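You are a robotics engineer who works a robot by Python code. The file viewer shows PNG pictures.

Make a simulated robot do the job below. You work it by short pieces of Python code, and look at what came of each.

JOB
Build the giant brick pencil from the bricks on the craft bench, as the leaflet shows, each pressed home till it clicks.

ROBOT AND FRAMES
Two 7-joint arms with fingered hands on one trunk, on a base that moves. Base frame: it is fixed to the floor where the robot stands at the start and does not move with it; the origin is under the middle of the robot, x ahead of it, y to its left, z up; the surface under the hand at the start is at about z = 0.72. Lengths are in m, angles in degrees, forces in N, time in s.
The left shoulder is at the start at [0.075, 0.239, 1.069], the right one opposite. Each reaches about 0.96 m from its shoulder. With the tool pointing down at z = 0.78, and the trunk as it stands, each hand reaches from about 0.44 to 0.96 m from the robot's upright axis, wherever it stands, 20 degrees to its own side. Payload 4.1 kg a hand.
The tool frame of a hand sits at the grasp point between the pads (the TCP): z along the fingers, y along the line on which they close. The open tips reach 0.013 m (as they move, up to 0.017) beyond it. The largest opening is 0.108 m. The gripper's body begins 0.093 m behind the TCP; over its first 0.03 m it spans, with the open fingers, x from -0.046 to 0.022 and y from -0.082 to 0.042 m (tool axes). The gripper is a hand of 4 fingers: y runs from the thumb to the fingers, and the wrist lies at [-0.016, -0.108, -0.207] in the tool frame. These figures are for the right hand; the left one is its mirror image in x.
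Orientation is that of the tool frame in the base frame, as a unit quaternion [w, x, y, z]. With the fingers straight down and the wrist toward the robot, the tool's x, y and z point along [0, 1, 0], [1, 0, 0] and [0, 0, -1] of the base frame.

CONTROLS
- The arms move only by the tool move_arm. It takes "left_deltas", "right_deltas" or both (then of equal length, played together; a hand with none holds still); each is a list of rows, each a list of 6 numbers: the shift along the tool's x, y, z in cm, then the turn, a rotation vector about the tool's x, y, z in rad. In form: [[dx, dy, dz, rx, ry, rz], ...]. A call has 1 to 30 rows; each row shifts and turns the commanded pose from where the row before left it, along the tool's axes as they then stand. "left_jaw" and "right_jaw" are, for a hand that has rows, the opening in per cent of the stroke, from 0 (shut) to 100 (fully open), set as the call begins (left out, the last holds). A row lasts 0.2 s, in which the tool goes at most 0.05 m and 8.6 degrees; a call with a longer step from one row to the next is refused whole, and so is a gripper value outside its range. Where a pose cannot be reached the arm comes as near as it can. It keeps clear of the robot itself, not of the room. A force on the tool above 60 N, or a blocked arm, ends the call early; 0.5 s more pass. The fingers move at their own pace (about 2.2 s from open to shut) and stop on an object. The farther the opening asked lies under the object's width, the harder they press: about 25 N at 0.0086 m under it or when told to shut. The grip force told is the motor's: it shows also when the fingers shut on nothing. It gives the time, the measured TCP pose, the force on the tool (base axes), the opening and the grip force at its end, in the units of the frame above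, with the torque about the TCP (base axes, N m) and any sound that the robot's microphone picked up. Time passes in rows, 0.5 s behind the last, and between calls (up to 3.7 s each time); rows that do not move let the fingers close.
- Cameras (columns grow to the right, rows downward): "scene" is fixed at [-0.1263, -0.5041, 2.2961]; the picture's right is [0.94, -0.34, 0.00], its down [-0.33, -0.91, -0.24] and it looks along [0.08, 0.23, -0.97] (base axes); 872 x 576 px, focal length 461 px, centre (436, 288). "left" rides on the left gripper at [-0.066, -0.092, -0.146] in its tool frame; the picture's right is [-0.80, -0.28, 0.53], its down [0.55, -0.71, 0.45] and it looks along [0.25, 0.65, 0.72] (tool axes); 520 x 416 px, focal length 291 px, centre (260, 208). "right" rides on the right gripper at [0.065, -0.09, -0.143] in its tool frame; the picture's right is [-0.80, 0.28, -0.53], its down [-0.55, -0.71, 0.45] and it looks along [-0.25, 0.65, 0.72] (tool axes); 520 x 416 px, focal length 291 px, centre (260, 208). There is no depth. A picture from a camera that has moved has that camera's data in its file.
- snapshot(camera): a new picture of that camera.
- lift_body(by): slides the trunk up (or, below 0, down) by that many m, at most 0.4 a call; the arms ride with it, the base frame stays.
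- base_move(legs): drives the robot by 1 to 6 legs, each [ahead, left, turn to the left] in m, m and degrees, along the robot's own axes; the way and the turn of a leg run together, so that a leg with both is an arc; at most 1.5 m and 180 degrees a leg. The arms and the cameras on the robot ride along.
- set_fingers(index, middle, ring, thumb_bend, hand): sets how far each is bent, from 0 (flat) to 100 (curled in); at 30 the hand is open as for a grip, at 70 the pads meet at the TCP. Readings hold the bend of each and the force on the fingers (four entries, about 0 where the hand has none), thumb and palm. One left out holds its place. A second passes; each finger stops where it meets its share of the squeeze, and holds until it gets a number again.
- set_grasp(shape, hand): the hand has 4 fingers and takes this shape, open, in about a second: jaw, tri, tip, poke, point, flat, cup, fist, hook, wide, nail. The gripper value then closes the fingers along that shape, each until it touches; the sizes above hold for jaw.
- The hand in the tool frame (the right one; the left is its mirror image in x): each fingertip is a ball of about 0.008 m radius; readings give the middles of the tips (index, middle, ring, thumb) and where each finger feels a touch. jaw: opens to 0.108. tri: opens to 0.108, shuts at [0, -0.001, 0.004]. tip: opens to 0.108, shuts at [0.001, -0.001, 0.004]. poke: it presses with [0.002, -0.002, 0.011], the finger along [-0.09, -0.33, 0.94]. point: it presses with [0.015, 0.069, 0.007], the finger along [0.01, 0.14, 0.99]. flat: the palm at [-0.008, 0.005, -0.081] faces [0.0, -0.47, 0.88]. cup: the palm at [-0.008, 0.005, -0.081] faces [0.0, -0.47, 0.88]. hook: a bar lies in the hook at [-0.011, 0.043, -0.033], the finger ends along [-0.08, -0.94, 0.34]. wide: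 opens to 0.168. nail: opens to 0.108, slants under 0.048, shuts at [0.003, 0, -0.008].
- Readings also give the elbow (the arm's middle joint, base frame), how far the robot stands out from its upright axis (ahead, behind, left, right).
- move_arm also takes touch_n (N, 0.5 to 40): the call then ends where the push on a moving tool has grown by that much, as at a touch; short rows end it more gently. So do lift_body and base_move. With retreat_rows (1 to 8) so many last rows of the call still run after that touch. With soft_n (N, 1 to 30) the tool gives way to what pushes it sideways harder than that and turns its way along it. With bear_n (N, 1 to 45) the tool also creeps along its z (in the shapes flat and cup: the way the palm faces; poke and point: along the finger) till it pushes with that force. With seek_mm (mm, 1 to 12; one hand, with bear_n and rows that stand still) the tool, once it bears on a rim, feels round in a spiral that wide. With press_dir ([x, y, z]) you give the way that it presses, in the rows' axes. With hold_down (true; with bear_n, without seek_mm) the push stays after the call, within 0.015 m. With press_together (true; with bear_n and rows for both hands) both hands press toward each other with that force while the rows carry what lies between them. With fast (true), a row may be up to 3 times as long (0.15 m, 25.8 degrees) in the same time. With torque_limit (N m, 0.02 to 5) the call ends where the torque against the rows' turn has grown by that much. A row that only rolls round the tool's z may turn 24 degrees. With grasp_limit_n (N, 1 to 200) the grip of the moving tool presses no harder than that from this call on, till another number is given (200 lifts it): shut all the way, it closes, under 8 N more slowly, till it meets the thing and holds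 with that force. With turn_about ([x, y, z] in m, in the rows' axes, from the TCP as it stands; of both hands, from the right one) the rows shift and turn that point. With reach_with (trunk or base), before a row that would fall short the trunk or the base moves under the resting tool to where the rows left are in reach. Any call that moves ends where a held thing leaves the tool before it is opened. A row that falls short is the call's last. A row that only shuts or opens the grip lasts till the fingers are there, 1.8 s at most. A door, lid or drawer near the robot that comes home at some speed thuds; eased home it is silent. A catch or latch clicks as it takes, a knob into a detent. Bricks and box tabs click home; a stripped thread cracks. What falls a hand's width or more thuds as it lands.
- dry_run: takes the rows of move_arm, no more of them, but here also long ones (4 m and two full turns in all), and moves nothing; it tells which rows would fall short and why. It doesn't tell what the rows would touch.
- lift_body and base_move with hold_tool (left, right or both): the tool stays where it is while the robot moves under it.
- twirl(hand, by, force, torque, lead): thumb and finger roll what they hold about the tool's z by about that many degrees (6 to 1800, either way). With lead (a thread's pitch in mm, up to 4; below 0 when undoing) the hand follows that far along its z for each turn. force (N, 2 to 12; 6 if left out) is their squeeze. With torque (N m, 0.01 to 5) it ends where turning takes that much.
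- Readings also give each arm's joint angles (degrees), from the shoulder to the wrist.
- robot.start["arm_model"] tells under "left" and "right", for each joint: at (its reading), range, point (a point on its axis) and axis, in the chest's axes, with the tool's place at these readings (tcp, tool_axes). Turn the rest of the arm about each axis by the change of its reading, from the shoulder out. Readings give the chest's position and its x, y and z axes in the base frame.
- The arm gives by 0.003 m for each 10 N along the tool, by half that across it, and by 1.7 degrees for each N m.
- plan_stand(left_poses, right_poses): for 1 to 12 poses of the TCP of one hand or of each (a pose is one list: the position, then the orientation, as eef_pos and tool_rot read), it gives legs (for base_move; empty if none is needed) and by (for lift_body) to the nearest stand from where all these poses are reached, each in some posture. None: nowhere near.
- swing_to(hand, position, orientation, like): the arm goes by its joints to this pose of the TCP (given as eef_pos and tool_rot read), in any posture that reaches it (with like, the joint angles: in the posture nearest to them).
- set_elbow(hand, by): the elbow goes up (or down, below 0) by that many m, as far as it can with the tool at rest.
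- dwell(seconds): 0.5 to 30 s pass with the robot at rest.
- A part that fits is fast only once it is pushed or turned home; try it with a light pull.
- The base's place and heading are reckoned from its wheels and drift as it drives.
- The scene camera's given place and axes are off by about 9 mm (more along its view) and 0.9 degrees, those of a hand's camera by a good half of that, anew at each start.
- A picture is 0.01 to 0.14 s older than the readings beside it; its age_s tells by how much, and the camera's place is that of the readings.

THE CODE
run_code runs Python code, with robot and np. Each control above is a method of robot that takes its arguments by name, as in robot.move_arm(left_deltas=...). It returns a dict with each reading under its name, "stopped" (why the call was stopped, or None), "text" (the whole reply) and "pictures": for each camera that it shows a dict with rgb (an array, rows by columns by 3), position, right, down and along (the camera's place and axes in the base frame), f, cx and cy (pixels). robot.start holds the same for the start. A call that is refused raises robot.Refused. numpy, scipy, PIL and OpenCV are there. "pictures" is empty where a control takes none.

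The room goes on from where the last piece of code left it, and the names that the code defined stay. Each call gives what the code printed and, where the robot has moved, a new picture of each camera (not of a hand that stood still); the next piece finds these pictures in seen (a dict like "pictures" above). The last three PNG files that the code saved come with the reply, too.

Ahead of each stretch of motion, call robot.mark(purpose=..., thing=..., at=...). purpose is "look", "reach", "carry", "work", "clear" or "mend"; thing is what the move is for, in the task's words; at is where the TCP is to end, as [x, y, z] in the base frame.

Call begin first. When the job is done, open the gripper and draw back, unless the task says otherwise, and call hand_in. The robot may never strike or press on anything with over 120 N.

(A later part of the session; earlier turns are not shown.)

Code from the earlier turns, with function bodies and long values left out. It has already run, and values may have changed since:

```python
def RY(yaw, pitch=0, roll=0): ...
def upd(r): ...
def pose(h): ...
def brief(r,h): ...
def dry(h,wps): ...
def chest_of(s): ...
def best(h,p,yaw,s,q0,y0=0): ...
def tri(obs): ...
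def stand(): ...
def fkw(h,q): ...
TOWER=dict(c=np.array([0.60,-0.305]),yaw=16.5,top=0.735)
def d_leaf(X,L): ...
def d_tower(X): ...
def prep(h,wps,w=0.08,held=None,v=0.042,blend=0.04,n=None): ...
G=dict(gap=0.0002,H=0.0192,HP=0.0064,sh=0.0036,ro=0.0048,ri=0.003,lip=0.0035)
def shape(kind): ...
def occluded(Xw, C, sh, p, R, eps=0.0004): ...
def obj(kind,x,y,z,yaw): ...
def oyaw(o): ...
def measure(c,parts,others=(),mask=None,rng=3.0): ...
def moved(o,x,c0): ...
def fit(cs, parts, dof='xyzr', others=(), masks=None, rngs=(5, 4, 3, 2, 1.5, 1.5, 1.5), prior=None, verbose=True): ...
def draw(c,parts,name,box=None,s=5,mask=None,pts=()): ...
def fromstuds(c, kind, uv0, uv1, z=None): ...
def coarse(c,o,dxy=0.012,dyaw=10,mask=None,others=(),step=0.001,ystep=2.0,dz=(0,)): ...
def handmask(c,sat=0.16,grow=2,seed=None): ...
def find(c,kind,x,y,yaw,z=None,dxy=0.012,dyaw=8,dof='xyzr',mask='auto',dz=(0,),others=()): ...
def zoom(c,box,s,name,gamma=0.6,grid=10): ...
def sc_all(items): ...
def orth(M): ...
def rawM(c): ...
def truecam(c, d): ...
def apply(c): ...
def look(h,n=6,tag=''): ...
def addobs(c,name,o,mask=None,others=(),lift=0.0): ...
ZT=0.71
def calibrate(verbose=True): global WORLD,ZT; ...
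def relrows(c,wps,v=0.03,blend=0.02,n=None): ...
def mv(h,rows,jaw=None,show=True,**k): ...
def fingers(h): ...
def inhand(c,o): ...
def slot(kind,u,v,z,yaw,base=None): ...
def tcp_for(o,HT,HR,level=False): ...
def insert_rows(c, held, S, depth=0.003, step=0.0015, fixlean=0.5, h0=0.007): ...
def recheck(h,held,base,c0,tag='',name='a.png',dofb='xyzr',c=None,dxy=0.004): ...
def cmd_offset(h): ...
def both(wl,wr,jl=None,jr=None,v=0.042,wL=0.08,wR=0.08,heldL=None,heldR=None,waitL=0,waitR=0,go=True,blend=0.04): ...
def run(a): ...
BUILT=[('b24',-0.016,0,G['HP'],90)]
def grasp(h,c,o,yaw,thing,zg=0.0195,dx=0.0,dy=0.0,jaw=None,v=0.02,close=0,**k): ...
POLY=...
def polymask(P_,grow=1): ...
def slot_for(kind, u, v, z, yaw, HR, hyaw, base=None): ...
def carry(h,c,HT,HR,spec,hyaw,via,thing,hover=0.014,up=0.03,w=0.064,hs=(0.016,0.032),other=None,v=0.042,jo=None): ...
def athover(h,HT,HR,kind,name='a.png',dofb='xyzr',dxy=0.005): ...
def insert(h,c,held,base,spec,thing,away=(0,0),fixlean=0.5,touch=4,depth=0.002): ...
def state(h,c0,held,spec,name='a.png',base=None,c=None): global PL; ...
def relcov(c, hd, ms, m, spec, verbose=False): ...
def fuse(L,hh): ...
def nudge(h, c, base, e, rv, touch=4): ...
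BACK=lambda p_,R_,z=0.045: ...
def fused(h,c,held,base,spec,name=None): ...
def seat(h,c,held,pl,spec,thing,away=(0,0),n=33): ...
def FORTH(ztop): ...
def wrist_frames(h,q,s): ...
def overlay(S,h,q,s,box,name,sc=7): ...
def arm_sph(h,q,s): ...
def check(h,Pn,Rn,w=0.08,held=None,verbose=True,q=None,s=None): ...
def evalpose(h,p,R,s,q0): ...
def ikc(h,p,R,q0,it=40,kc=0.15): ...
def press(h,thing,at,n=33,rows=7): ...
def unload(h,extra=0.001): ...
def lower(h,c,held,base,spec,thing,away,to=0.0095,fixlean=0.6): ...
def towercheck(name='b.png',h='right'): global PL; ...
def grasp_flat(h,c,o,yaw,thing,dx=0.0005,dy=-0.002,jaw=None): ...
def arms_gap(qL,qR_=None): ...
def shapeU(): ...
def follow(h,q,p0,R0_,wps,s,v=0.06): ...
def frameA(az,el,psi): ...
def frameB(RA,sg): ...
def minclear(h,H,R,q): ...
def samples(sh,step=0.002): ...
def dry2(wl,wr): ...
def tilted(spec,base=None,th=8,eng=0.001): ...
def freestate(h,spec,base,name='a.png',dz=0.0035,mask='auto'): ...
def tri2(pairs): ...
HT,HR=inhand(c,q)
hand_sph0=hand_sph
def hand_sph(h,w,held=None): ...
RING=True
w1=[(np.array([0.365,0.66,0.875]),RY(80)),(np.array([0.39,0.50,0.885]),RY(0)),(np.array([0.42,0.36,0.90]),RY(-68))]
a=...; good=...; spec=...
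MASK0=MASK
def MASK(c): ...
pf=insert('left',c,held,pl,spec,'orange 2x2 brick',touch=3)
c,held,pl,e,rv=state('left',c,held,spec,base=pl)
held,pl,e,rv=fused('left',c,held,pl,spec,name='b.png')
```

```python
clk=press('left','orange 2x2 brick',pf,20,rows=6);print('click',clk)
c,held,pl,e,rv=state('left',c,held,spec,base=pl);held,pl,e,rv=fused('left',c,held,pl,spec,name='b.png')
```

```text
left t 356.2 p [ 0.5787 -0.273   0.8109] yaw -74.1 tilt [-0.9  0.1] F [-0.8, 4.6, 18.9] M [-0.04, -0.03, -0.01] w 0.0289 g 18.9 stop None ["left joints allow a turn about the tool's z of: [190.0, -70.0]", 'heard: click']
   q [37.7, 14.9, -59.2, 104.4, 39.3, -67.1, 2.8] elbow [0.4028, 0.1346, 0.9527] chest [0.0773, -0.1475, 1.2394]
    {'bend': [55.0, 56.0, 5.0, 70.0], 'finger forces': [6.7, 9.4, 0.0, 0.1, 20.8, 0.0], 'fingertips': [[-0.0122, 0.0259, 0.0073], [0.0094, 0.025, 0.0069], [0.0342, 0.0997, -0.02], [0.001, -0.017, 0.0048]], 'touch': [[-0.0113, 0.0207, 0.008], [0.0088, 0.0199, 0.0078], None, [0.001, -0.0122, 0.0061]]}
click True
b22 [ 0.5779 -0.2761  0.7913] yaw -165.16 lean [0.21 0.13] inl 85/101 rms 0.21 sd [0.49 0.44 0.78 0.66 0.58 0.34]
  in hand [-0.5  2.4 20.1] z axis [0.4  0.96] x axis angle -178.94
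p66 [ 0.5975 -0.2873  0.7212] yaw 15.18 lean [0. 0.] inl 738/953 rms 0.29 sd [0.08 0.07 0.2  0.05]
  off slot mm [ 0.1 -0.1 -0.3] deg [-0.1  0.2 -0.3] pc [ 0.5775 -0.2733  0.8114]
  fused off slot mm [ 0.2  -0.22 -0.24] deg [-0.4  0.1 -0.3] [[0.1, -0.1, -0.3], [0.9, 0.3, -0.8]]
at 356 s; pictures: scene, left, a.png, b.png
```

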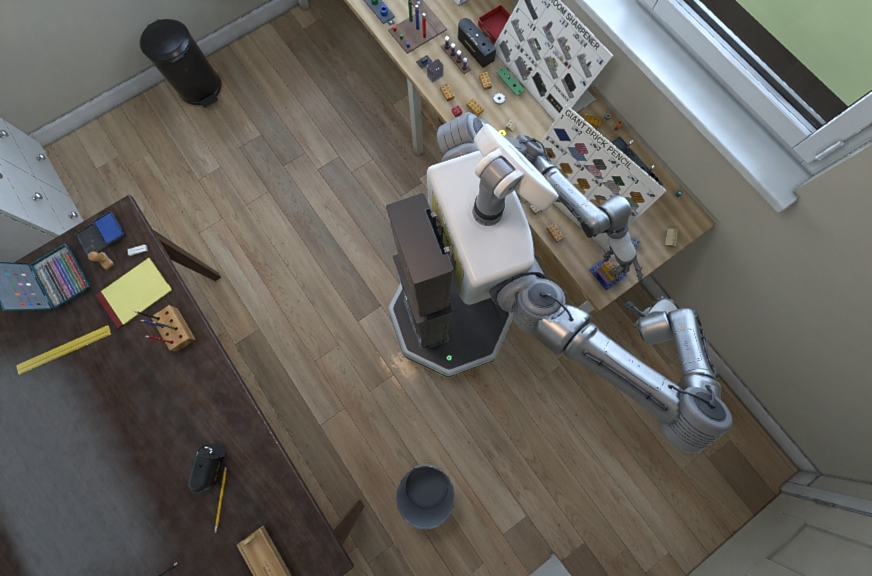

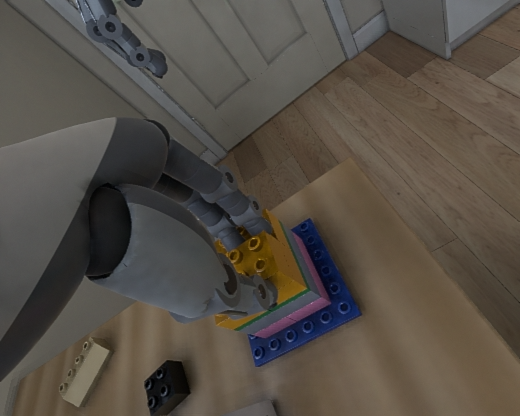

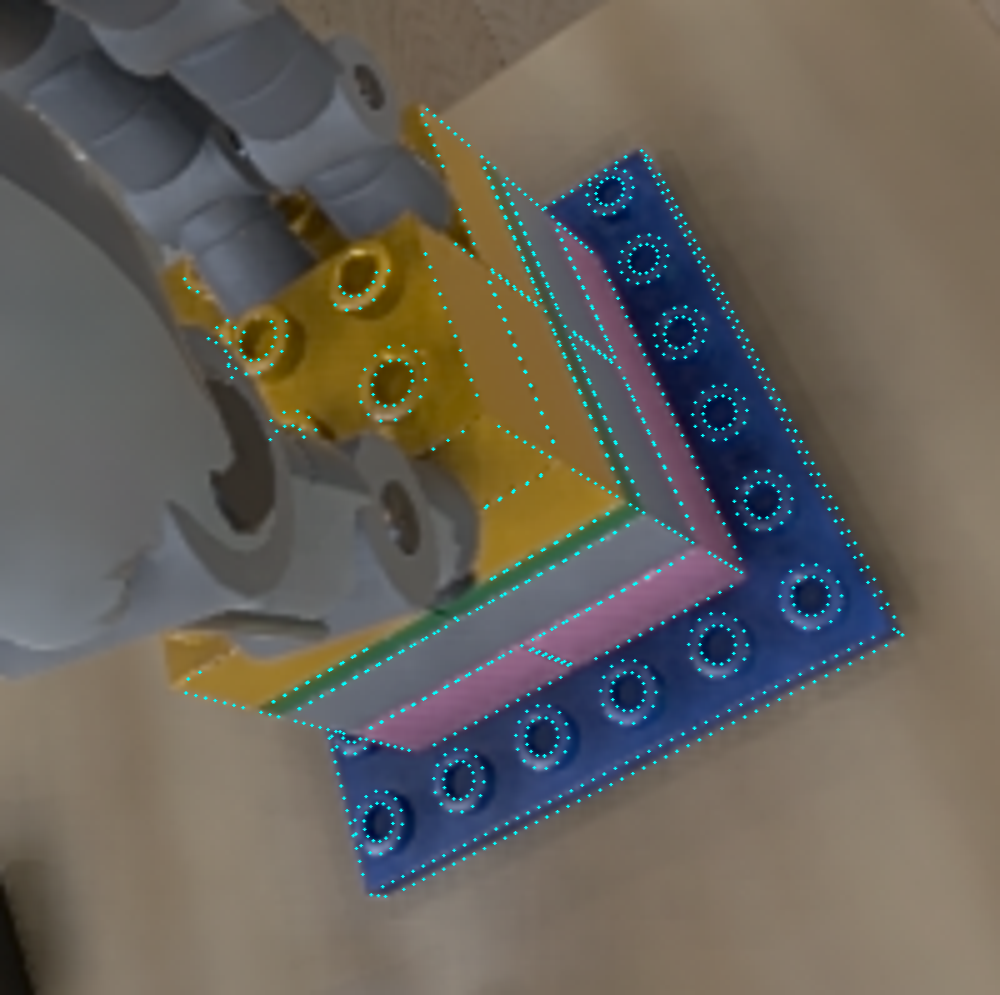

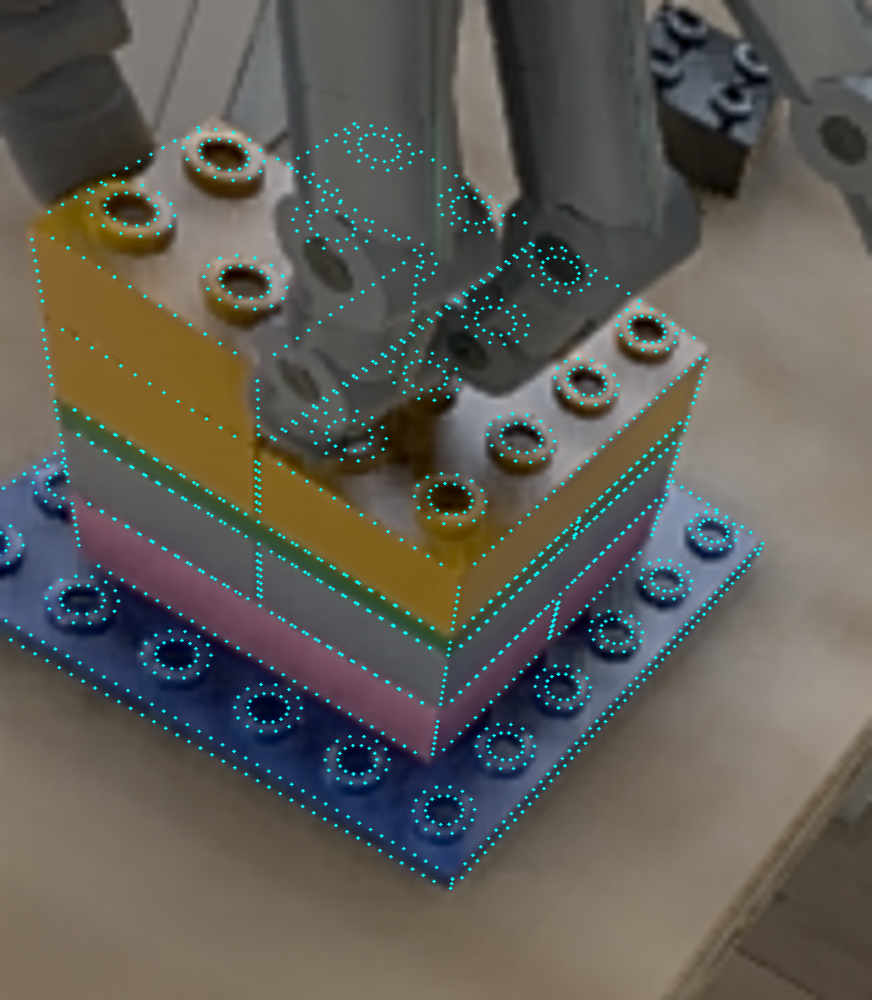

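```python
BUILT.append(spec);PL=dict(pl,p=np.r_[pl['p'][:2],ZT]);TOWER.update(c=PL['p'][:2].copy(),yaw=oyaw(PL),top=ZT+0.0896+0.0044)
r=unload('left');p_,R_=pose('left')
x,y,yw=WORLD['blk'];hvR=np.array([x,y,ZT+0.085]);xd,yd,ywd=WORLD['oD'];hvL=np.array([xd,yd,ZT+0.085])
wl=BACK(p_,R_,0.06)+[(np.array([0.41,0.40,0.88]),RY(-69)),(hvL,RY(ywd-180))]
wr=[(np.array([0.72,-0.38,0.89]),RY(20)),(hvR+[0.005,-0.02,0.04],RY(yw)),(hvR,RY(yw))]
a,good=both(wl,wr,jl=73,jr=46,waitL=3,waitR=11,wL=0.08,wR=0.05,v=0.045,blend=0.025);print(good)
check('right',[hvR,hvR-[0,0,0.066]],[RY(yw)]*2,0.05,q=check.q);print(dry('right',wr+[(hvR-[0,0,0.066],RY(yw))]))
```

```text
unload 0.0092
left t 357.1 p [ 0.578  -0.2724  0.8109] yaw -74.3 tilt [-0.7  0.1] F [1.1, 0.2, 0.2] M [-0.02, -0.05, -0.01] w 0.0289 g 16.3 stop None ["left joints allow a turn about the tool's z of: [190.0, -70.0]"]
   q [37.9, 15.0, -59.2, 104.9, 39.3, -67.7, 3.2] elbow [0.4026, 0.1354, 0.954] chest [0.0798, -0.1499, 1.2387]
left rows 22 margin (3, 10) q [ -20.   89.  -12.   86.  136.  -59. -102.] {'hand-pencil': (0.044, 15, 23), 'hand-tower': (0.001, 0, 0)}
right rows 10 margin (26, 0) q [  79.   41. -101.   84. -127.   31. -122.] {'hand-pencil': (0.029, 9, 4)}
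rows 25 dry: every row is in reach
True
right rows 2 margin (32, 1) q [  73.   36. -101.   77. -132.   28. -121.] {'hand-pencil': (0.028, 1, 17), 'hand-tower': (0.047, 1, 18)}
right hand would fall short: row 4 (row 4: the arm would meet the other arm; short by 0.014 m and 0.0 degrees; the last pose is in reach with the trunk moved by -0.05 m; with reach_with the robot looks for a place from which the rows are in reach)
right fingertips at the last pose, as now bent (base frame): [[0.765, -0.19, 0.735], [0.773, -0.206, 0.735], [0.734, -0.247, 0.799], [0.689, -0.247, 0.737]]
at 357 s; pictures: scene
```

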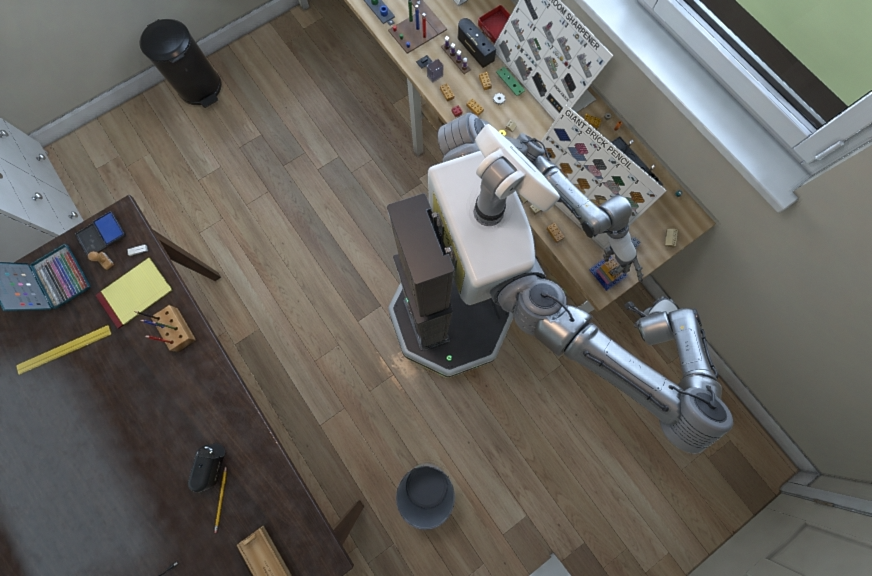

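```python
robot.mark(purpose='reach',thing='black 2x2 brick',at=list(hvR));r=run(a);RING=False;del POLY[('left',30)]
MASK=MASK0
fingers('left');c=look('right',8,'blk');o=find(c,'b22',x,y,yw);draw(c,[o],'a.png',box=(60,150,360,416),s=3)
print(dry('right',[(hvR-[0,0,0.066],RY(yw))]))
```

```text
left t 364.7 p [0.3916 0.4902 0.8079] yaw -67.6 tilt [-0.1 -0.1] F [-0.4, -0.1, -0.3] M [-0.01, -0.05, -0.02] w 0.0796 g 0.1 stop None ["left joints allow a turn about the tool's z of: [120.0, -50.0]", "right joints allow a turn about the tool's z of: [160.0, -10.0]"]
   q [-25.0, 72.7, 10.7, 90.1, 113.5, -72.2, -89.1] elbow [0.0736, 0.4549, 1.1401] chest [0.0773, -0.1454, 1.2393]
right t 364.7 p [ 0.7287 -0.2194  0.8046] yaw 28.2 tilt [ 0.1 -0.2] F [0.9, -0.6, -0.2] M [0.02, 0.0, -0.03] w 0.05 g 0.1 stop None ["left joints allow a turn about the tool's z of: [120.0, -50.0]", "right joints allow a turn about the tool's z of: [160.0, -10.0]"]
   q [85.0, 37.8, -110.5, 83.7, -128.1, 26.6, -112.3] elbow [0.5317, -0.4986, 1.2512] chest [0.0773, -0.1454, 1.2393]
    {'bend': [41.0, 41.0, 95.0, 41.0], 'finger forces': [0.0, 0.1, 0.0, 0.0, 0.0, 0.0], 'fingertips': [[-0.0098, 0.0472, 0.0052], [0.0089, 0.0478, 0.0042], [0.0273, -0.0078, -0.0592], [0.0047, -0.0467, 0.0023]], 'touch': [[-0.0122, 0.02, 0.006], [0.0088, 0.0205, 0.0067], None, [0.0005, -0.0104, 0.0058]]}
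b22 [ 0.7278 -0.2217  0.7198] yaw 28.75 lean [0. 0.] inl 192/202 rms 0.21 sd [0.33 0.08 0.63 0.27]
every row is in reach
right fingertips at the last pose, as now bent (base frame): [[0.751, -0.199, 0.735], [0.76, -0.215, 0.736], [0.733, -0.25, 0.8], [0.699, -0.241, 0.737]]
at 365 s; pictures: scene, right, left, a.png
```

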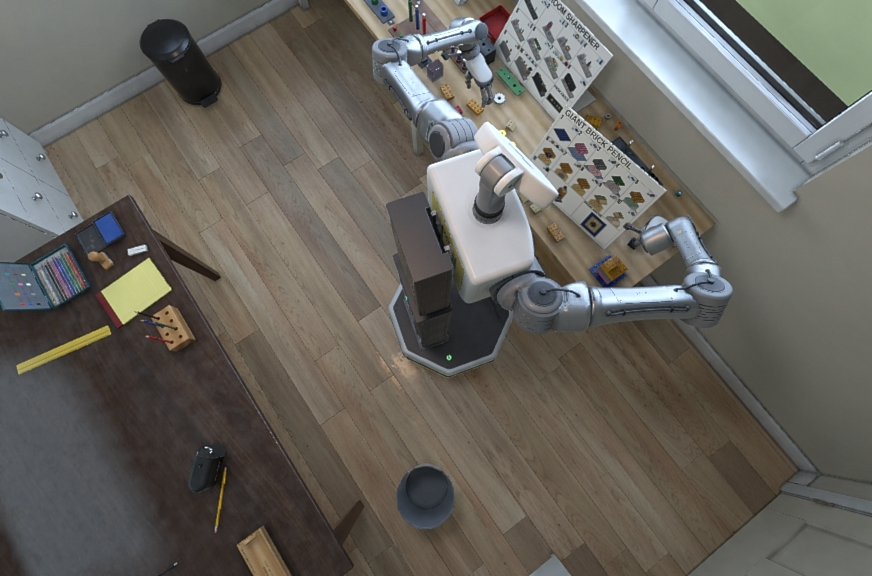

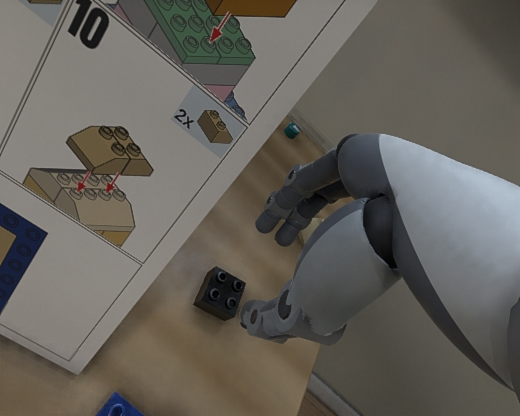

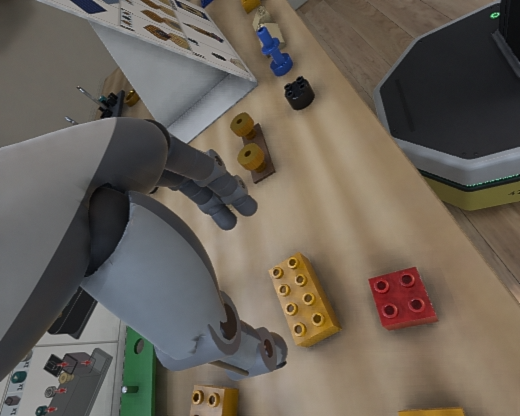

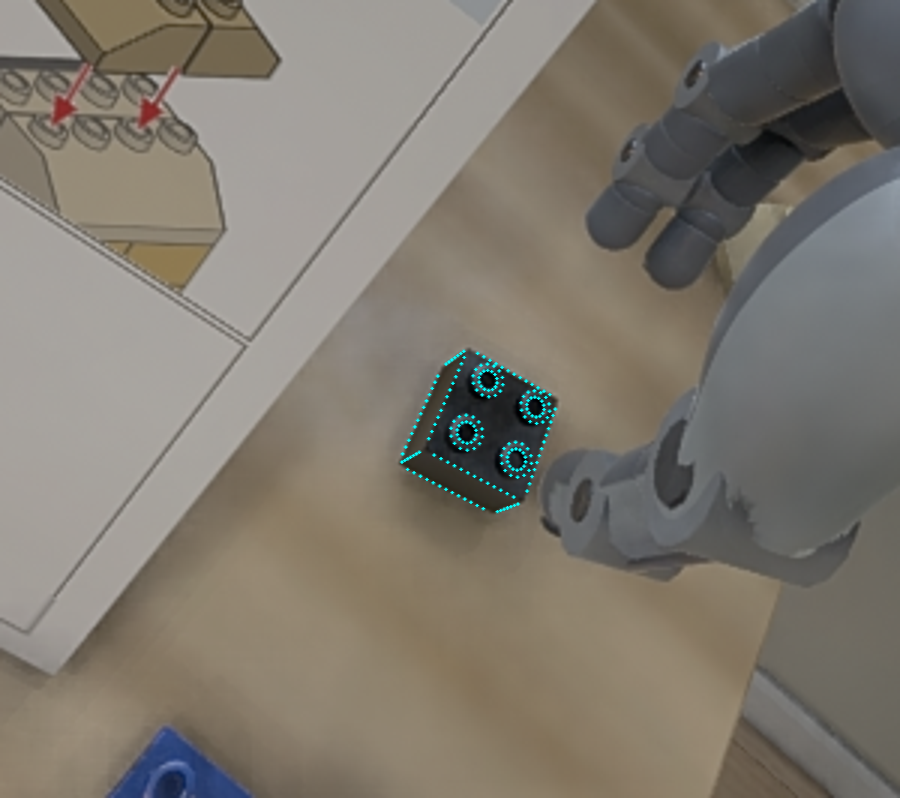

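```python
cL=look('left',8,'oD');oL=find(cL,'b24',*WORLD['oD'])
def heldfit(h,o,name):
    c2=look(h,6,'held');m=MASK(c2);q=coarse(c2,o,0.004,4,m,step=0.0005,ystep=1);q=fit(c2,q,'xyzrt',masks=m,rngs=(2,2,1.5,1.5,1.5));HT,HR=inhand(c2,q);draw(c2,[q],name,mask=m,s=5);return c2,q,HT,HR
def grasp2(L,Rr,thing):
    a={};gs={}
    for h,(cc,oo,yaw,zg,dx,dy) in (('left',L),('right',Rr)):
        Rg=RY(yaw);g=oo['p']+[0,0,zg]-Rg@[dx,dy,0];gs[h]=g;up=min(0.03,(cc['pc'][2]-g[2])*0.6)
        a[h+'_deltas']=relrows(cc,[(g+[0,0,up],Rg),(g,Rg)],blend=0.012,n=6)
    robot.mark(purpose='reach',thing=thing,at=list(gs['right']));r=upd(robot.move_arm(**a))
    for h in ('left','right'):
        if r['stopped'] or np.linalg.norm(r[h+'_ft_force'])>2.5 or max(r[h+'_finger forces'])>1: brief(r,h);fingers(h);raise RuntimeError('touched on the way down')
    r=run(dict(left_deltas=[[0]*6],right_deltas=[[0]*6],left_jaw=0,right_jaw=0));fingers('left');fingers('right')
    return heldfit('left',L[1],'b.png'),heldfit('right',Rr[1],'a.png')
HL,HRt=grasp2((cL,oL,oyaw(oL)-180,0.0195,0,-0.002),(c,o,oyaw(o),0.0195,0,-0.001),'black 2x2 brick and orange brick')
```

```text
b24 [0.3909 0.4911 0.7203] yaw 112.43 lean [0. 0.] inl 351/362 rms 0.21 sd [0.16 0.09 0.34 0.11]
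left t 368.1 p [0.394  0.4896 0.7406] yaw -67.4 tilt [0.1 0.1] F [-0.1, -0.6, -0.5] M [0.0, -0.01, 0.02] w 0.0542 g 24.4 stop None ["left joints allow a turn about the tool's z of: [120.0, -50.0]", "right joints allow a turn about the tool's z of: [140.0, -90.0]"]
   q [-18.2, 66.6, 3.8, 82.9, 108.2, -71.4, -93.3] elbow [0.0913, 0.4415, 1.0923] chest [0.0773, -0.1455, 1.2393]
right t 368.1 p [ 0.7285 -0.2207  0.7403] yaw 28.8 tilt [-0.3 -0.2] F [0.1, 0.3, 0.7] M [0.01, -0.01, 0.01] w 0.0227 g 24.9 stop None ["left joints allow a turn about the tool's z of: [120.0, -50.0]", "right joints allow a turn about the tool's z of: [140.0, -90.0]"]
   q [77.5, 33.9, -108.8, 76.6, -134.8, 24.3, -111.2] elbow [0.5272, -0.4867, 1.1938] chest [0.0773, -0.1455, 1.2393]
    {'bend': [49.0, 49.0, 98.0, 51.0], 'finger forces': [11.4, 12.7, 0.0, 0.1, 24.2, 0.0], 'fingertips': [[-0.0086, 0.0377, 0.0039], [0.01, 0.0368, 0.0048], [0.0265, -0.0065, -0.0653], [0.0043, -0.0374, 0.0036]], 'touch': [[-0.0085, 0.0318, 0.0034], [0.0099, 0.0311, 0.0053], None, [0.0038, -0.0316, 0.0037]]}
    {'bend': [62.0, 62.0, 98.0, 59.0], 'finger forces': [12.5, 11.3, 0.0, 0.1, 23.8, 0.0], 'fingertips': [[0.0092, 0.0173, 0.0048], [-0.0094, 0.0185, 0.0043], [-0.0265, -0.0068, -0.0649], [-0.0014, -0.023, 0.0028]], 'touch': [[0.009, 0.0141, 0.0048], [-0.0108, 0.0136, 0.0046], None, [-0.0007, -0.0178, 0.0023]]}
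b24 [0.3933 0.4894 0.7198] yaw 112.66 lean [-0.83  0.3 ] inl 268/306 rms 0.22 sd [0.22 0.15 0.33 0.27 0.23 0.14]
  in hand [ 0.2 -0.3 19.3] z axis [-0.63 -0.84] x axis angle -89.94
b22 [ 0.7263 -0.2237  0.7217] yaw 29.89 lean [2.26 0.53] inl 29/29 rms 0.09 sd [3.5  0.32 7.13 1.54 6.27 1.47]
  in hand [-0.2 -2.8 17.6] z axis [-0.82  2.6 ] x axis angle 88.87
at 368 s; pictures: scene, right, left, b.png, a.png
```

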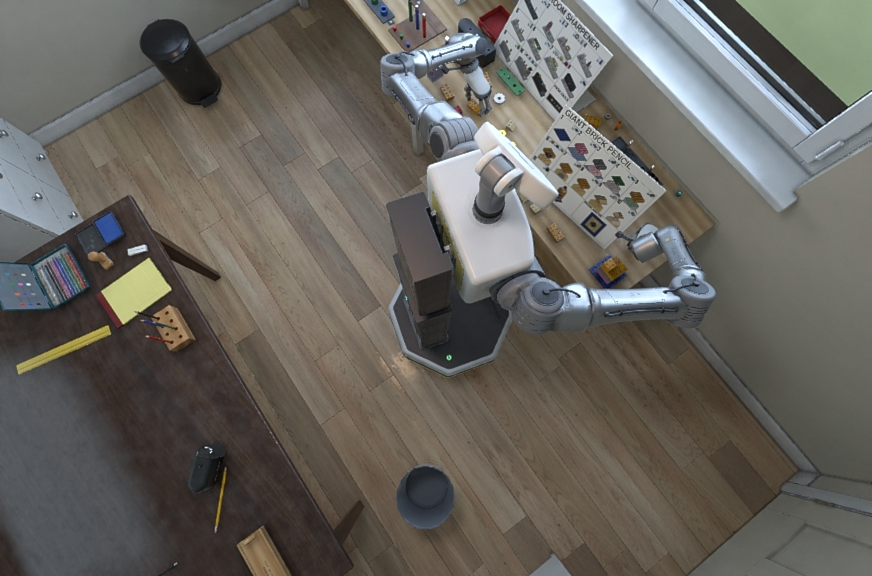

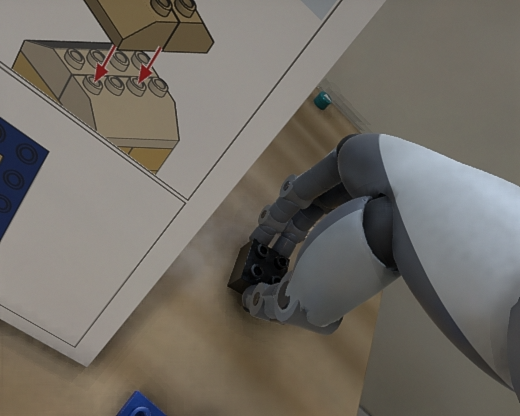

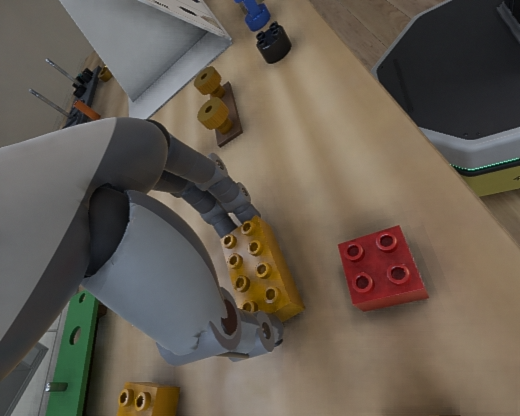

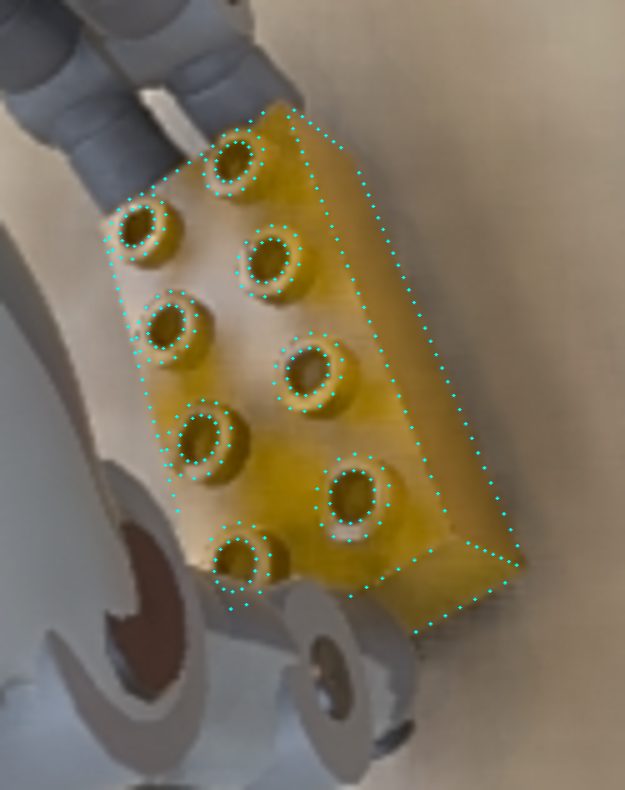

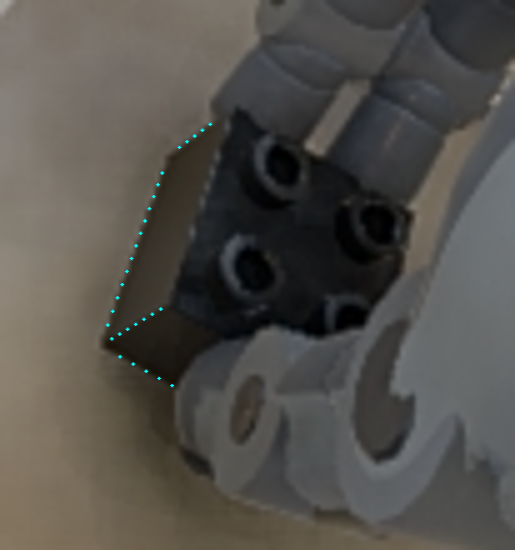

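```python
POLY[('right',23)]=POLY[('right',29)]
c,held,HT,HR=heldfit('right',o,'b.png');HTL,HRL=HL[2],HL[3]
wl=[(HL[0]['pc']+[0,0,0.06],RY(-68)),(np.array([0.43,0.33,0.90]),RY(-73))]
spec,pf,a,good=carry('right',c,HT,HR,('b22',-0.016,-0.016,0.0704,0),15,[(c['pc']+[0.003,-0.008,0.06],28),((0.69,-0.28,0.865),20)],'black 2x2 brick',hover=0.028,up=0.018,w=0.03,hs=(0.016,0.016),other=wl,v=0.04);print(good,pf)
if good:
    robot.mark(purpose='carry',thing='black 2x2 brick',at=list(pf));r=run(a);fingers('right')
    c,held,pl=athover('right',HT,HR,'b22')
```

```text
b22 [ 0.7278 -0.2238  0.7197] yaw 30.21 lean [0.31 0.8 ] inl 129/141 rms 0.22 sd [0.49 0.08 0.63 0.42 0.49 0.29]
  in hand [-0.9 -1.6 19.7] z axis [0.35 1.02] x axis angle 88.55
left rows 8 margin (23, 7) q [-27.  76.  17. 121. 108. -68. -62.] {}
right rows 9 margin (16, 8) q [  70.   59.  -93.  121. -148.   58.  -94.] {'hand-pencil': (0.03, 0, 17), 'hand-tower': (0.005, 8, 23)}
rows 9 dry: every row is in reach
True [ 0.587497   -0.30567415  0.81090357]
left t 370.4 p [0.4291 0.3313 0.8989] yaw -73.0 tilt [ 0.  -0.2] F [-0.6, 0.1, -0.2] M [0.05, -0.01, 0.0] w 0.0531 g 25.0 stop None ["left joints allow a turn about the tool's z of: [160.0, -100.0]", "right joints allow a turn about the tool's z of: [350.0, -110.0]"]
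   q [-29.3, 80.6, 14.7, 121.1, 110.8, -61.9, -63.7] elbow [0.0813, 0.4672, 1.195] chest [0.0777, -0.1462, 1.2411]
right t 370.4 p [ 0.5883 -0.3056  0.8386] yaw 13.8 tilt [0.2 0. ] F [-0.5, 0.2, 0.2] M [0.01, 0.0, -0.02] w 0.0221 g 25.8 stop None ["left joints allow a turn about the tool's z of: [160.0, -100.0]", "right joints allow a turn about the tool's z of: [350.0, -110.0]"]
   q [77.6, 56.5, -101.8, 120.7, -150.1, 55.5, -86.6] elbow [0.4702, -0.6134, 1.252] chest [0.0777, -0.1462, 1.2411]
    {'bend': [62.0, 62.0, 100.0, 59.0], 'finger forces': [13.0, 11.4, 0.1, 0.1, 24.3, 0.0], 'fingertips': [[0.0094, 0.0179, 0.0036], [-0.0099, 0.0193, 0.0039], [-0.0266, -0.0051, -0.071], [-0.0014, -0.023, 0.0028]], 'touch': [[0.0089, 0.0147, 0.0035], [-0.0103, 0.0147, 0.0042], None, [-0.002, -0.0179, 0.0033]]}
b22 [ 0.5861 -0.3083  0.8183] yaw 14.63 lean [0.32 1.28] inl 129/141 rms 0.25 sd [0.52 0.2  0.71 0.42 0.53 0.28]
  in hand [-1.2 -1.6 19.5] z axis [1.25 0.57] x axis angle 89.18
p66 [ 0.5968 -0.2878  0.7214] yaw 14.42 lean [0. 0.] inl 1159/1363 rms 0.28 sd [0.07 0.03 0.16 0.05]
  rel to base mm [-15.5 -17.2  96.9] yaw 0.21 pc [ 0.5874 -0.3068  0.8378]
at 370 s; pictures: scene, right, left, b.png, a.png
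```

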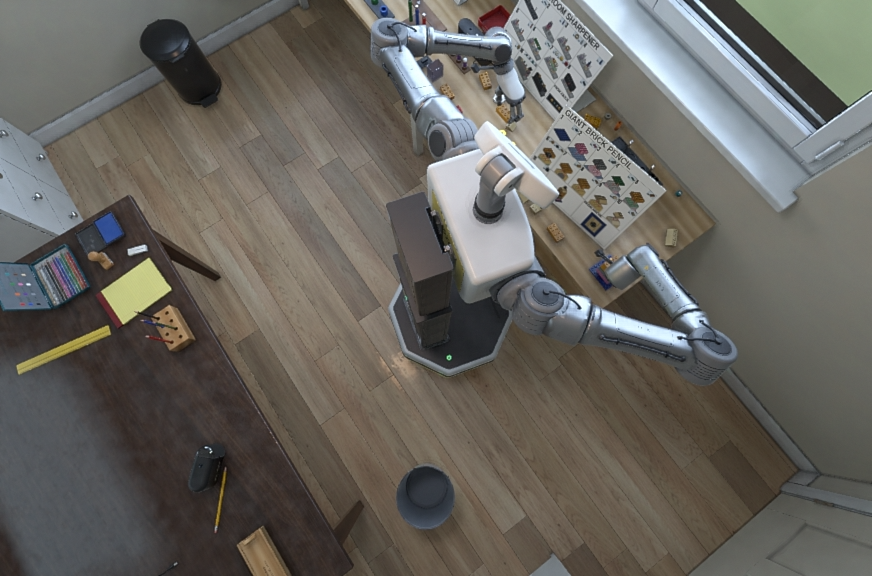

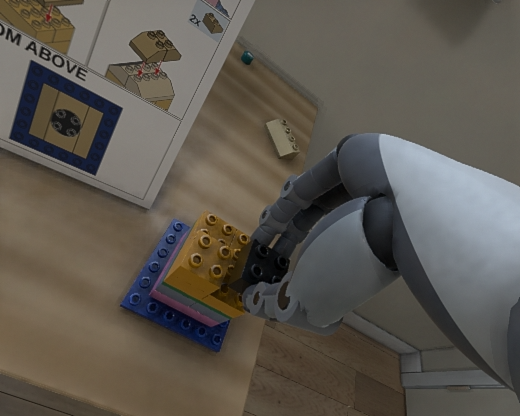

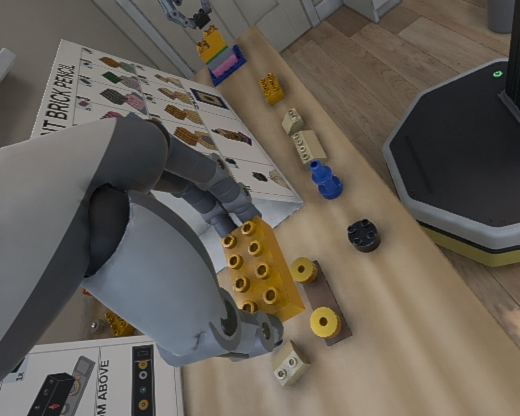

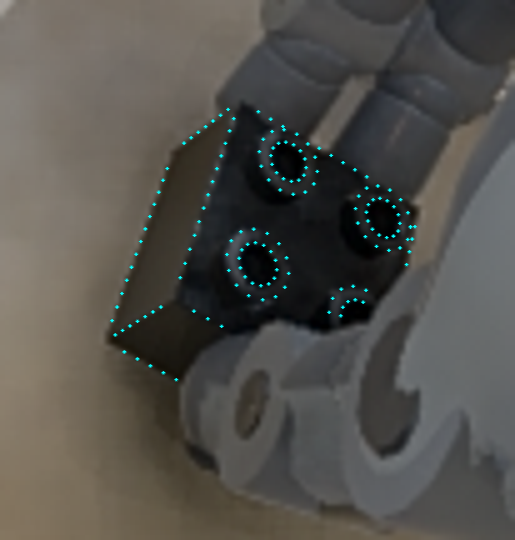

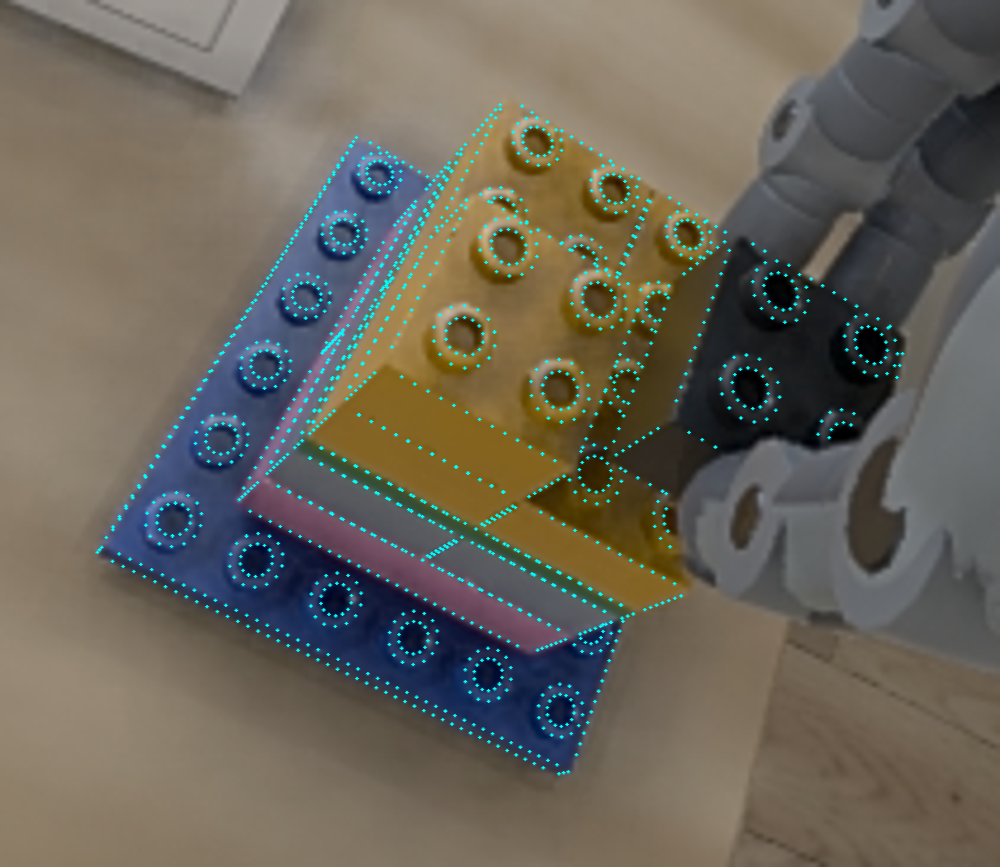

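```python
c,held,pl,r=lower('right',c,held,pl,spec,'black 2x2 brick',(0,-0.002))
if not r['stopped']:
    c,held,pl,clk=seat('right',c,held,pl,spec,'black 2x2 brick',n=22);print('click',clk)
```

```text
right t 371.7 p [ 0.5881 -0.3082  0.8208] yaw 13.9 tilt [-0.1  0.6] F [-0.7, 0.2, -0.2] M [0.02, -0.01, -0.02] w 0.0221 g 25.1 stop None ["right joints allow a turn about the tool's z of: [350.0, -110.0]"]
   q [75.2, 55.9, -101.8, 119.5, -152.9, 54.6, -85.8] elbow [0.4699, -0.6121, 1.2408] chest [0.0774, -0.1465, 1.2411]
b22 [ 0.5841 -0.3102  0.8019] yaw 14.45 lean [0.75 0.79] inl 118/142 rms 0.20 sd [0.54 0.2  0.73 0.44 0.57 0.28]
  in hand [-0.6 -2.6 18.4] z axis [1.17 1.18] x axis angle 89.42
p66 [ 0.5967 -0.2885  0.7212] yaw 14.46 lean [0. 0.] inl 1068/1268 rms 0.28 sd [0.07 0.03 0.15 0.05]
  off slot mm [-1.5 -1.9 10.3] deg [-0.6  0.9 -0. ] pc [ 0.5865 -0.3092  0.8203]
  fused off slot mm [-1.52 -1.87 10.25] deg [-0.5  0.9  0. ] [[-1.2, -1.7, 10.2]]
  correction mm [  1.    2.2 -10.2] deg [ 0.37 -0.36 -0.  ]
right t 374.0 p [ 0.5887 -0.3056  0.8123] yaw 13.9 tilt [-0.5  1.1] F [-0.2, 0.7, 0.4] M [-0.03, -0.02, -0.01] w 0.0219 g 25.1 stop stopped in row 9 (right hand): the force on the tool changed by as much as was asked; the commanded pose now lies on the row's line, as far along as the tool got ["right joints allow a turn about the tool's z of: [360.0, -110.0]", "stopped in row 9 (right hand): the force on the tool changed by as much as was asked; the commanded pose now lies on the row's line, as far along as the tool got"]
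   q [74.0, 55.4, -101.4, 118.6, -154.2, 54.1, -85.3] elbow [0.4688, -0.614, 1.226] chest [0.0773, -0.1464, 1.2411]
b22 [ 0.5857 -0.3055  0.7949] yaw 14.96 lean [0.56 0.26] inl 107/119 rms 0.24 sd [0.63 0.25 0.85 0.79 0.53 0.39]
  in hand [-0.  -3.1 17.5] z axis [1.31 1.24] x axis angle 88.99
p66 [ 0.5972 -0.2862  0.7212] yaw 15.06 lean [0. 0.] inl 1067/1252 rms 0.28 sd [0.07 0.03 0.14 0.05]
  off slot mm [-0.2  0.4  3.3] deg [-0.1  0.6 -0.1] pc [ 0.5887 -0.3051  0.8125]
  fused off slot mm [-0.24  0.55  3.48] deg [ 0.2  0.5 -0.3] [[-0.1, 0.5, 3.5]]
right t 375.9 p [ 0.5895 -0.3056  0.807 ] yaw 14.0 tilt [-0.9  1. ] F [-0.9, -2.7, 22.1] M [0.01, 0.04, 0.01] w 0.0229 g 24.4 stop None ["right joints allow a turn about the tool's z of: [360.0, -110.0]", 'heard: click']
   q [73.2, 55.0, -101.3, 117.9, -155.0, 53.7, -85.2] elbow [0.47, -0.6141, 1.228] chest [0.0746, -0.1454, 1.241]
    {'bend': [62.0, 63.0, 100.0, 58.0], 'finger forces': [13.1, 13.4, 0.0, 0.0, 27.7, 0.1], 'fingertips': [[0.0088, 0.0183, 0.0039], [-0.0105, 0.0178, 0.0026], [-0.0266, -0.0051, -0.071], [-0.0014, -0.023, 0.0028]], 'touch': [[0.0093, 0.0135, 0.0034], [-0.0106, 0.0142, 0.0025], None, [-0.0014, -0.0173, 0.0026]]}
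b22 [ 0.5863 -0.3061  0.7921] yaw 14.69 lean [-0.43  0.47] inl 119/125 rms 0.23 sd [0.69 0.25 0.9  0.62 0.6  0.34]
  in hand [-0.8 -2.6 16.8] z axis [1.73 0.63] x axis angle 89.24
p66 [ 0.5968 -0.2866  0.7226] yaw 14.92 lean [0. 0.] inl 1057/1222 rms 0.29 sd [0.07 0.03 0.14 0.05]
  off slot mm [ 0.8 -0.2 -0.9] deg [-0.6 -0.3 -0.2] pc [ 0.5884 -0.3051  0.8089]
click True
at 376 s; pictures: scene, right, a.png
```

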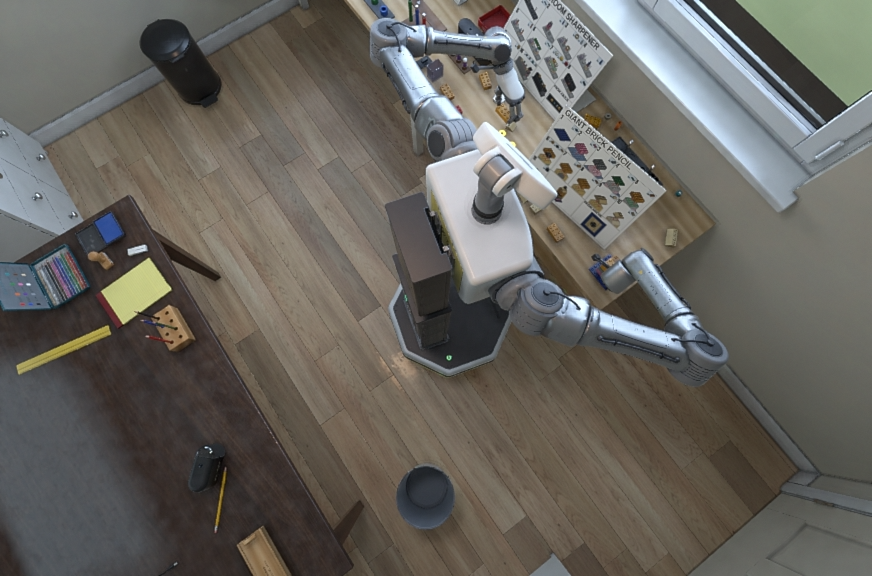

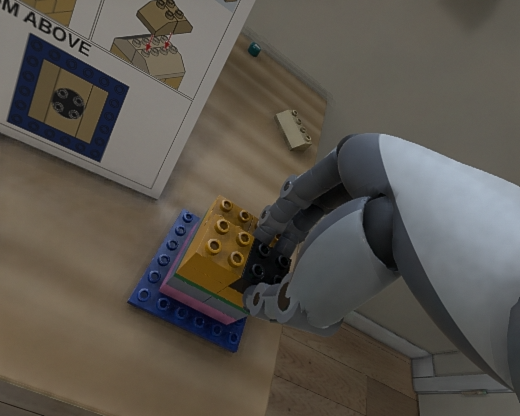

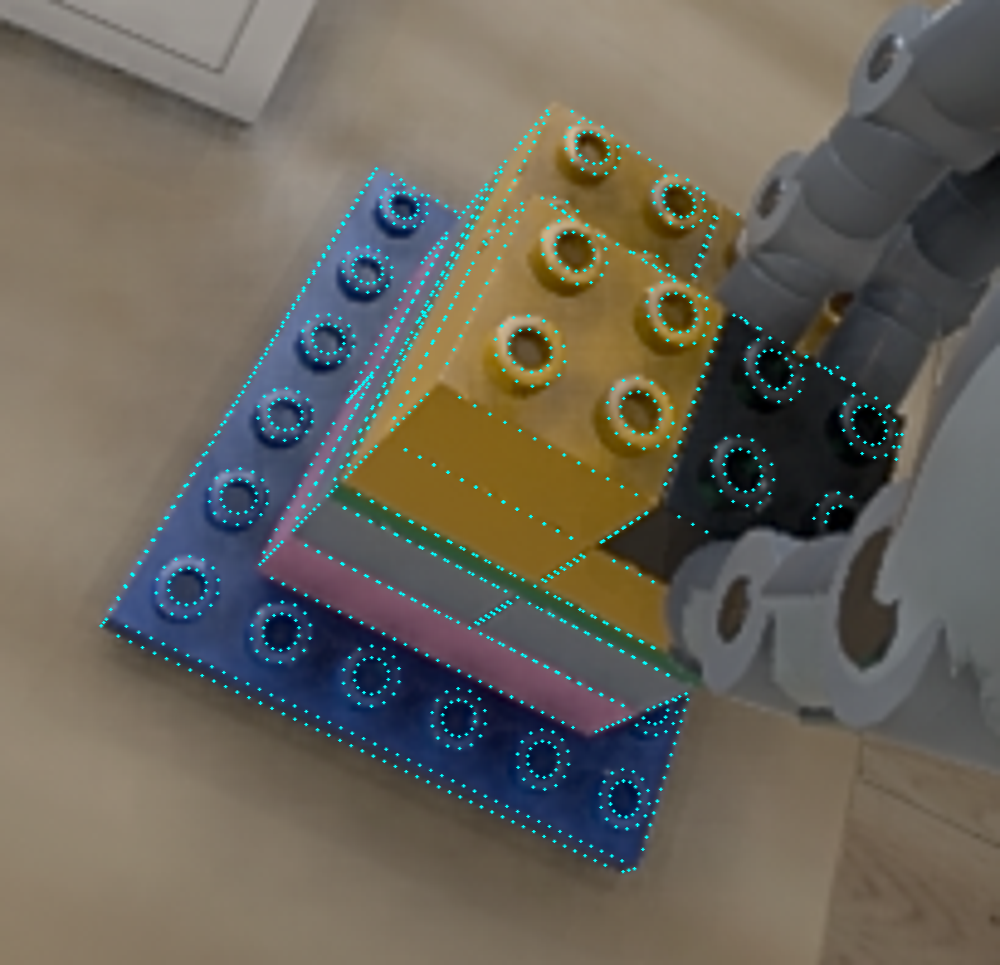

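```python
def done(spec,pl):
    global PL
    BUILT.append(spec);PL=dict(pl,p=np.r_[pl['p'][:2],ZT]);TOWER.update(c=PL['p'][:2].copy(),yaw=oyaw(PL),top=ZT+max(b[3]+shape(b[0])['h'] for b in BUILT)+G['sh'])
done(spec,pl);r=unload('right');p_,R_=pose('right');PARK=np.array([0.585,-0.475,0.89])
HT,HR=HTL,HRL;spec=('b24',0.016,0,0.0704,90);spec=spec[:4]+(slot_for(*spec,HR,-75),);pf,Rf=tcp_for(slot(*spec),HT,HR,True);hov=pf+[0,0,0.028]
wl=[(np.array(a_,float),RY(b) if b is not None else Rf) for a_,b in FORTH(TOWER['top'])]+[(hov+[0,0,0.02],Rf),(hov,Rf)]
a,good=both(wl,[(p_+[0,0,0.06],R_),(PARK,RY(16.5))],jr=42,waitR=2,waitL=2,wL=0.064,wR=0.045,heldL=(0.016,0.032),v=0.044,blend=0.025);print(good)
if good:
    robot.mark(purpose='carry',thing='orange brick',at=list(pf));r=run(a);fingers('left')
    c,held,pl=athover('left',HT,HR,'b24');held,pl,e,rv=fused('left',c,held,pl,spec,name='b.png')
```

```text
unload 0.0088
right t 376.8 p [ 0.5892 -0.3057  0.8098] yaw 14.0 tilt [-0.9  1. ] F [0.5, 0.3, 2.5] M [0.04, -0.03, -0.01] w 0.0226 g 25.3 stop None ["right joints allow a turn about the tool's z of: [360.0, -110.0]"]
   q [73.3, 55.2, -101.2, 118.4, -155.1, 54.2, -85.2] elbow [0.4704, -0.614, 1.2244] chest [0.0783, -0.1468, 1.2415]
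left rows 17 margin (4, 5) q [ 47.  17. -62. 100.  47. -64.   5.] {'hand-tower': (0.005, 16, 23)}
right rows 7 margin (12, 0) q [  73.   86.  -99.  119. -133.   31. -121.] {'hand-tower': (-0.001, 0, 5)}
rows 19 dry: every row is in reach
True
left t 382.9 p [ 0.6119 -0.2821  0.8393] yaw -75.3 tilt [0.2 0. ] F [-0.4, 0.3, 0.9] M [0.02, 0.02, 0.05] w 0.0522 g 24.8 stop None ["left joints allow a turn about the tool's z of: [180.0, -80.0]", "right joints allow a turn about the tool's z of: [330.0, -50.0]"]
   q [43.5, 13.9, -57.3, 100.4, 45.0, -68.5, 1.0] elbow [0.4339, 0.1213, 0.9812] chest [0.0798, -0.1507, 1.2421]
right t 382.9 p [ 0.5843 -0.4754  0.8866] yaw 15.9 tilt [0. 0.] F [0.0, 0.0, -0.2] M [0.01, 0.01, 0.01] w 0.0456 g 0.0 stop None ["left joints allow a turn about the tool's z of: [180.0, -80.0]", "right joints allow a turn about the tool's z of: [330.0, -50.0]"]
   q [86.7, 82.5, -115.2, 119.7, -141.6, 29.3, -106.9] elbow [0.3482, -0.7096, 1.3371] chest [0.0798, -0.1507, 1.2421]
    {'bend': [49.0, 49.0, 100.0, 55.0], 'finger forces': [12.1, 11.8, 0.0, 0.0, 24.0, 0.1], 'fingertips': [[-0.0099, 0.0361, 0.004], [0.0101, 0.0355, 0.0041], [0.027, -0.0037, -0.0713], [0.0043, -0.0374, 0.0036]], 'touch': [[-0.0096, 0.0306, 0.003], [0.0096, 0.0307, 0.0036], None, [0.0043, -0.0317, 0.0029]]}
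b24 [ 0.6104 -0.2805  0.8188] yaw 104.21 lean [0.4  0.06] inl 269/303 rms 0.25 sd [0.2  0.17 0.33 0.27 0.26 0.15]
  in hand [-0.  -1.4 19.3] z axis [ 0.35 -0.17] x axis angle -89.36
p66 [ 0.5971 -0.286   0.719 ] yaw 15.25 lean [0. 0.] inl 1129/1373 rms 0.28 sd [0.04 0.05 0.13 0.04]
  rel to base mm [14.3  1.8 99.8] yaw 88.95 pc [ 0.6108 -0.282   0.8381]
  fused off slot mm [-1.78  2.03 29.7 ] deg [ 0.2  0.3 -1. ] [[-1.6, 1.8, 29.4], [-0.3, 2.8, 28.3]]
at 383 s; pictures: scene, right, left, a.png, b.png
```

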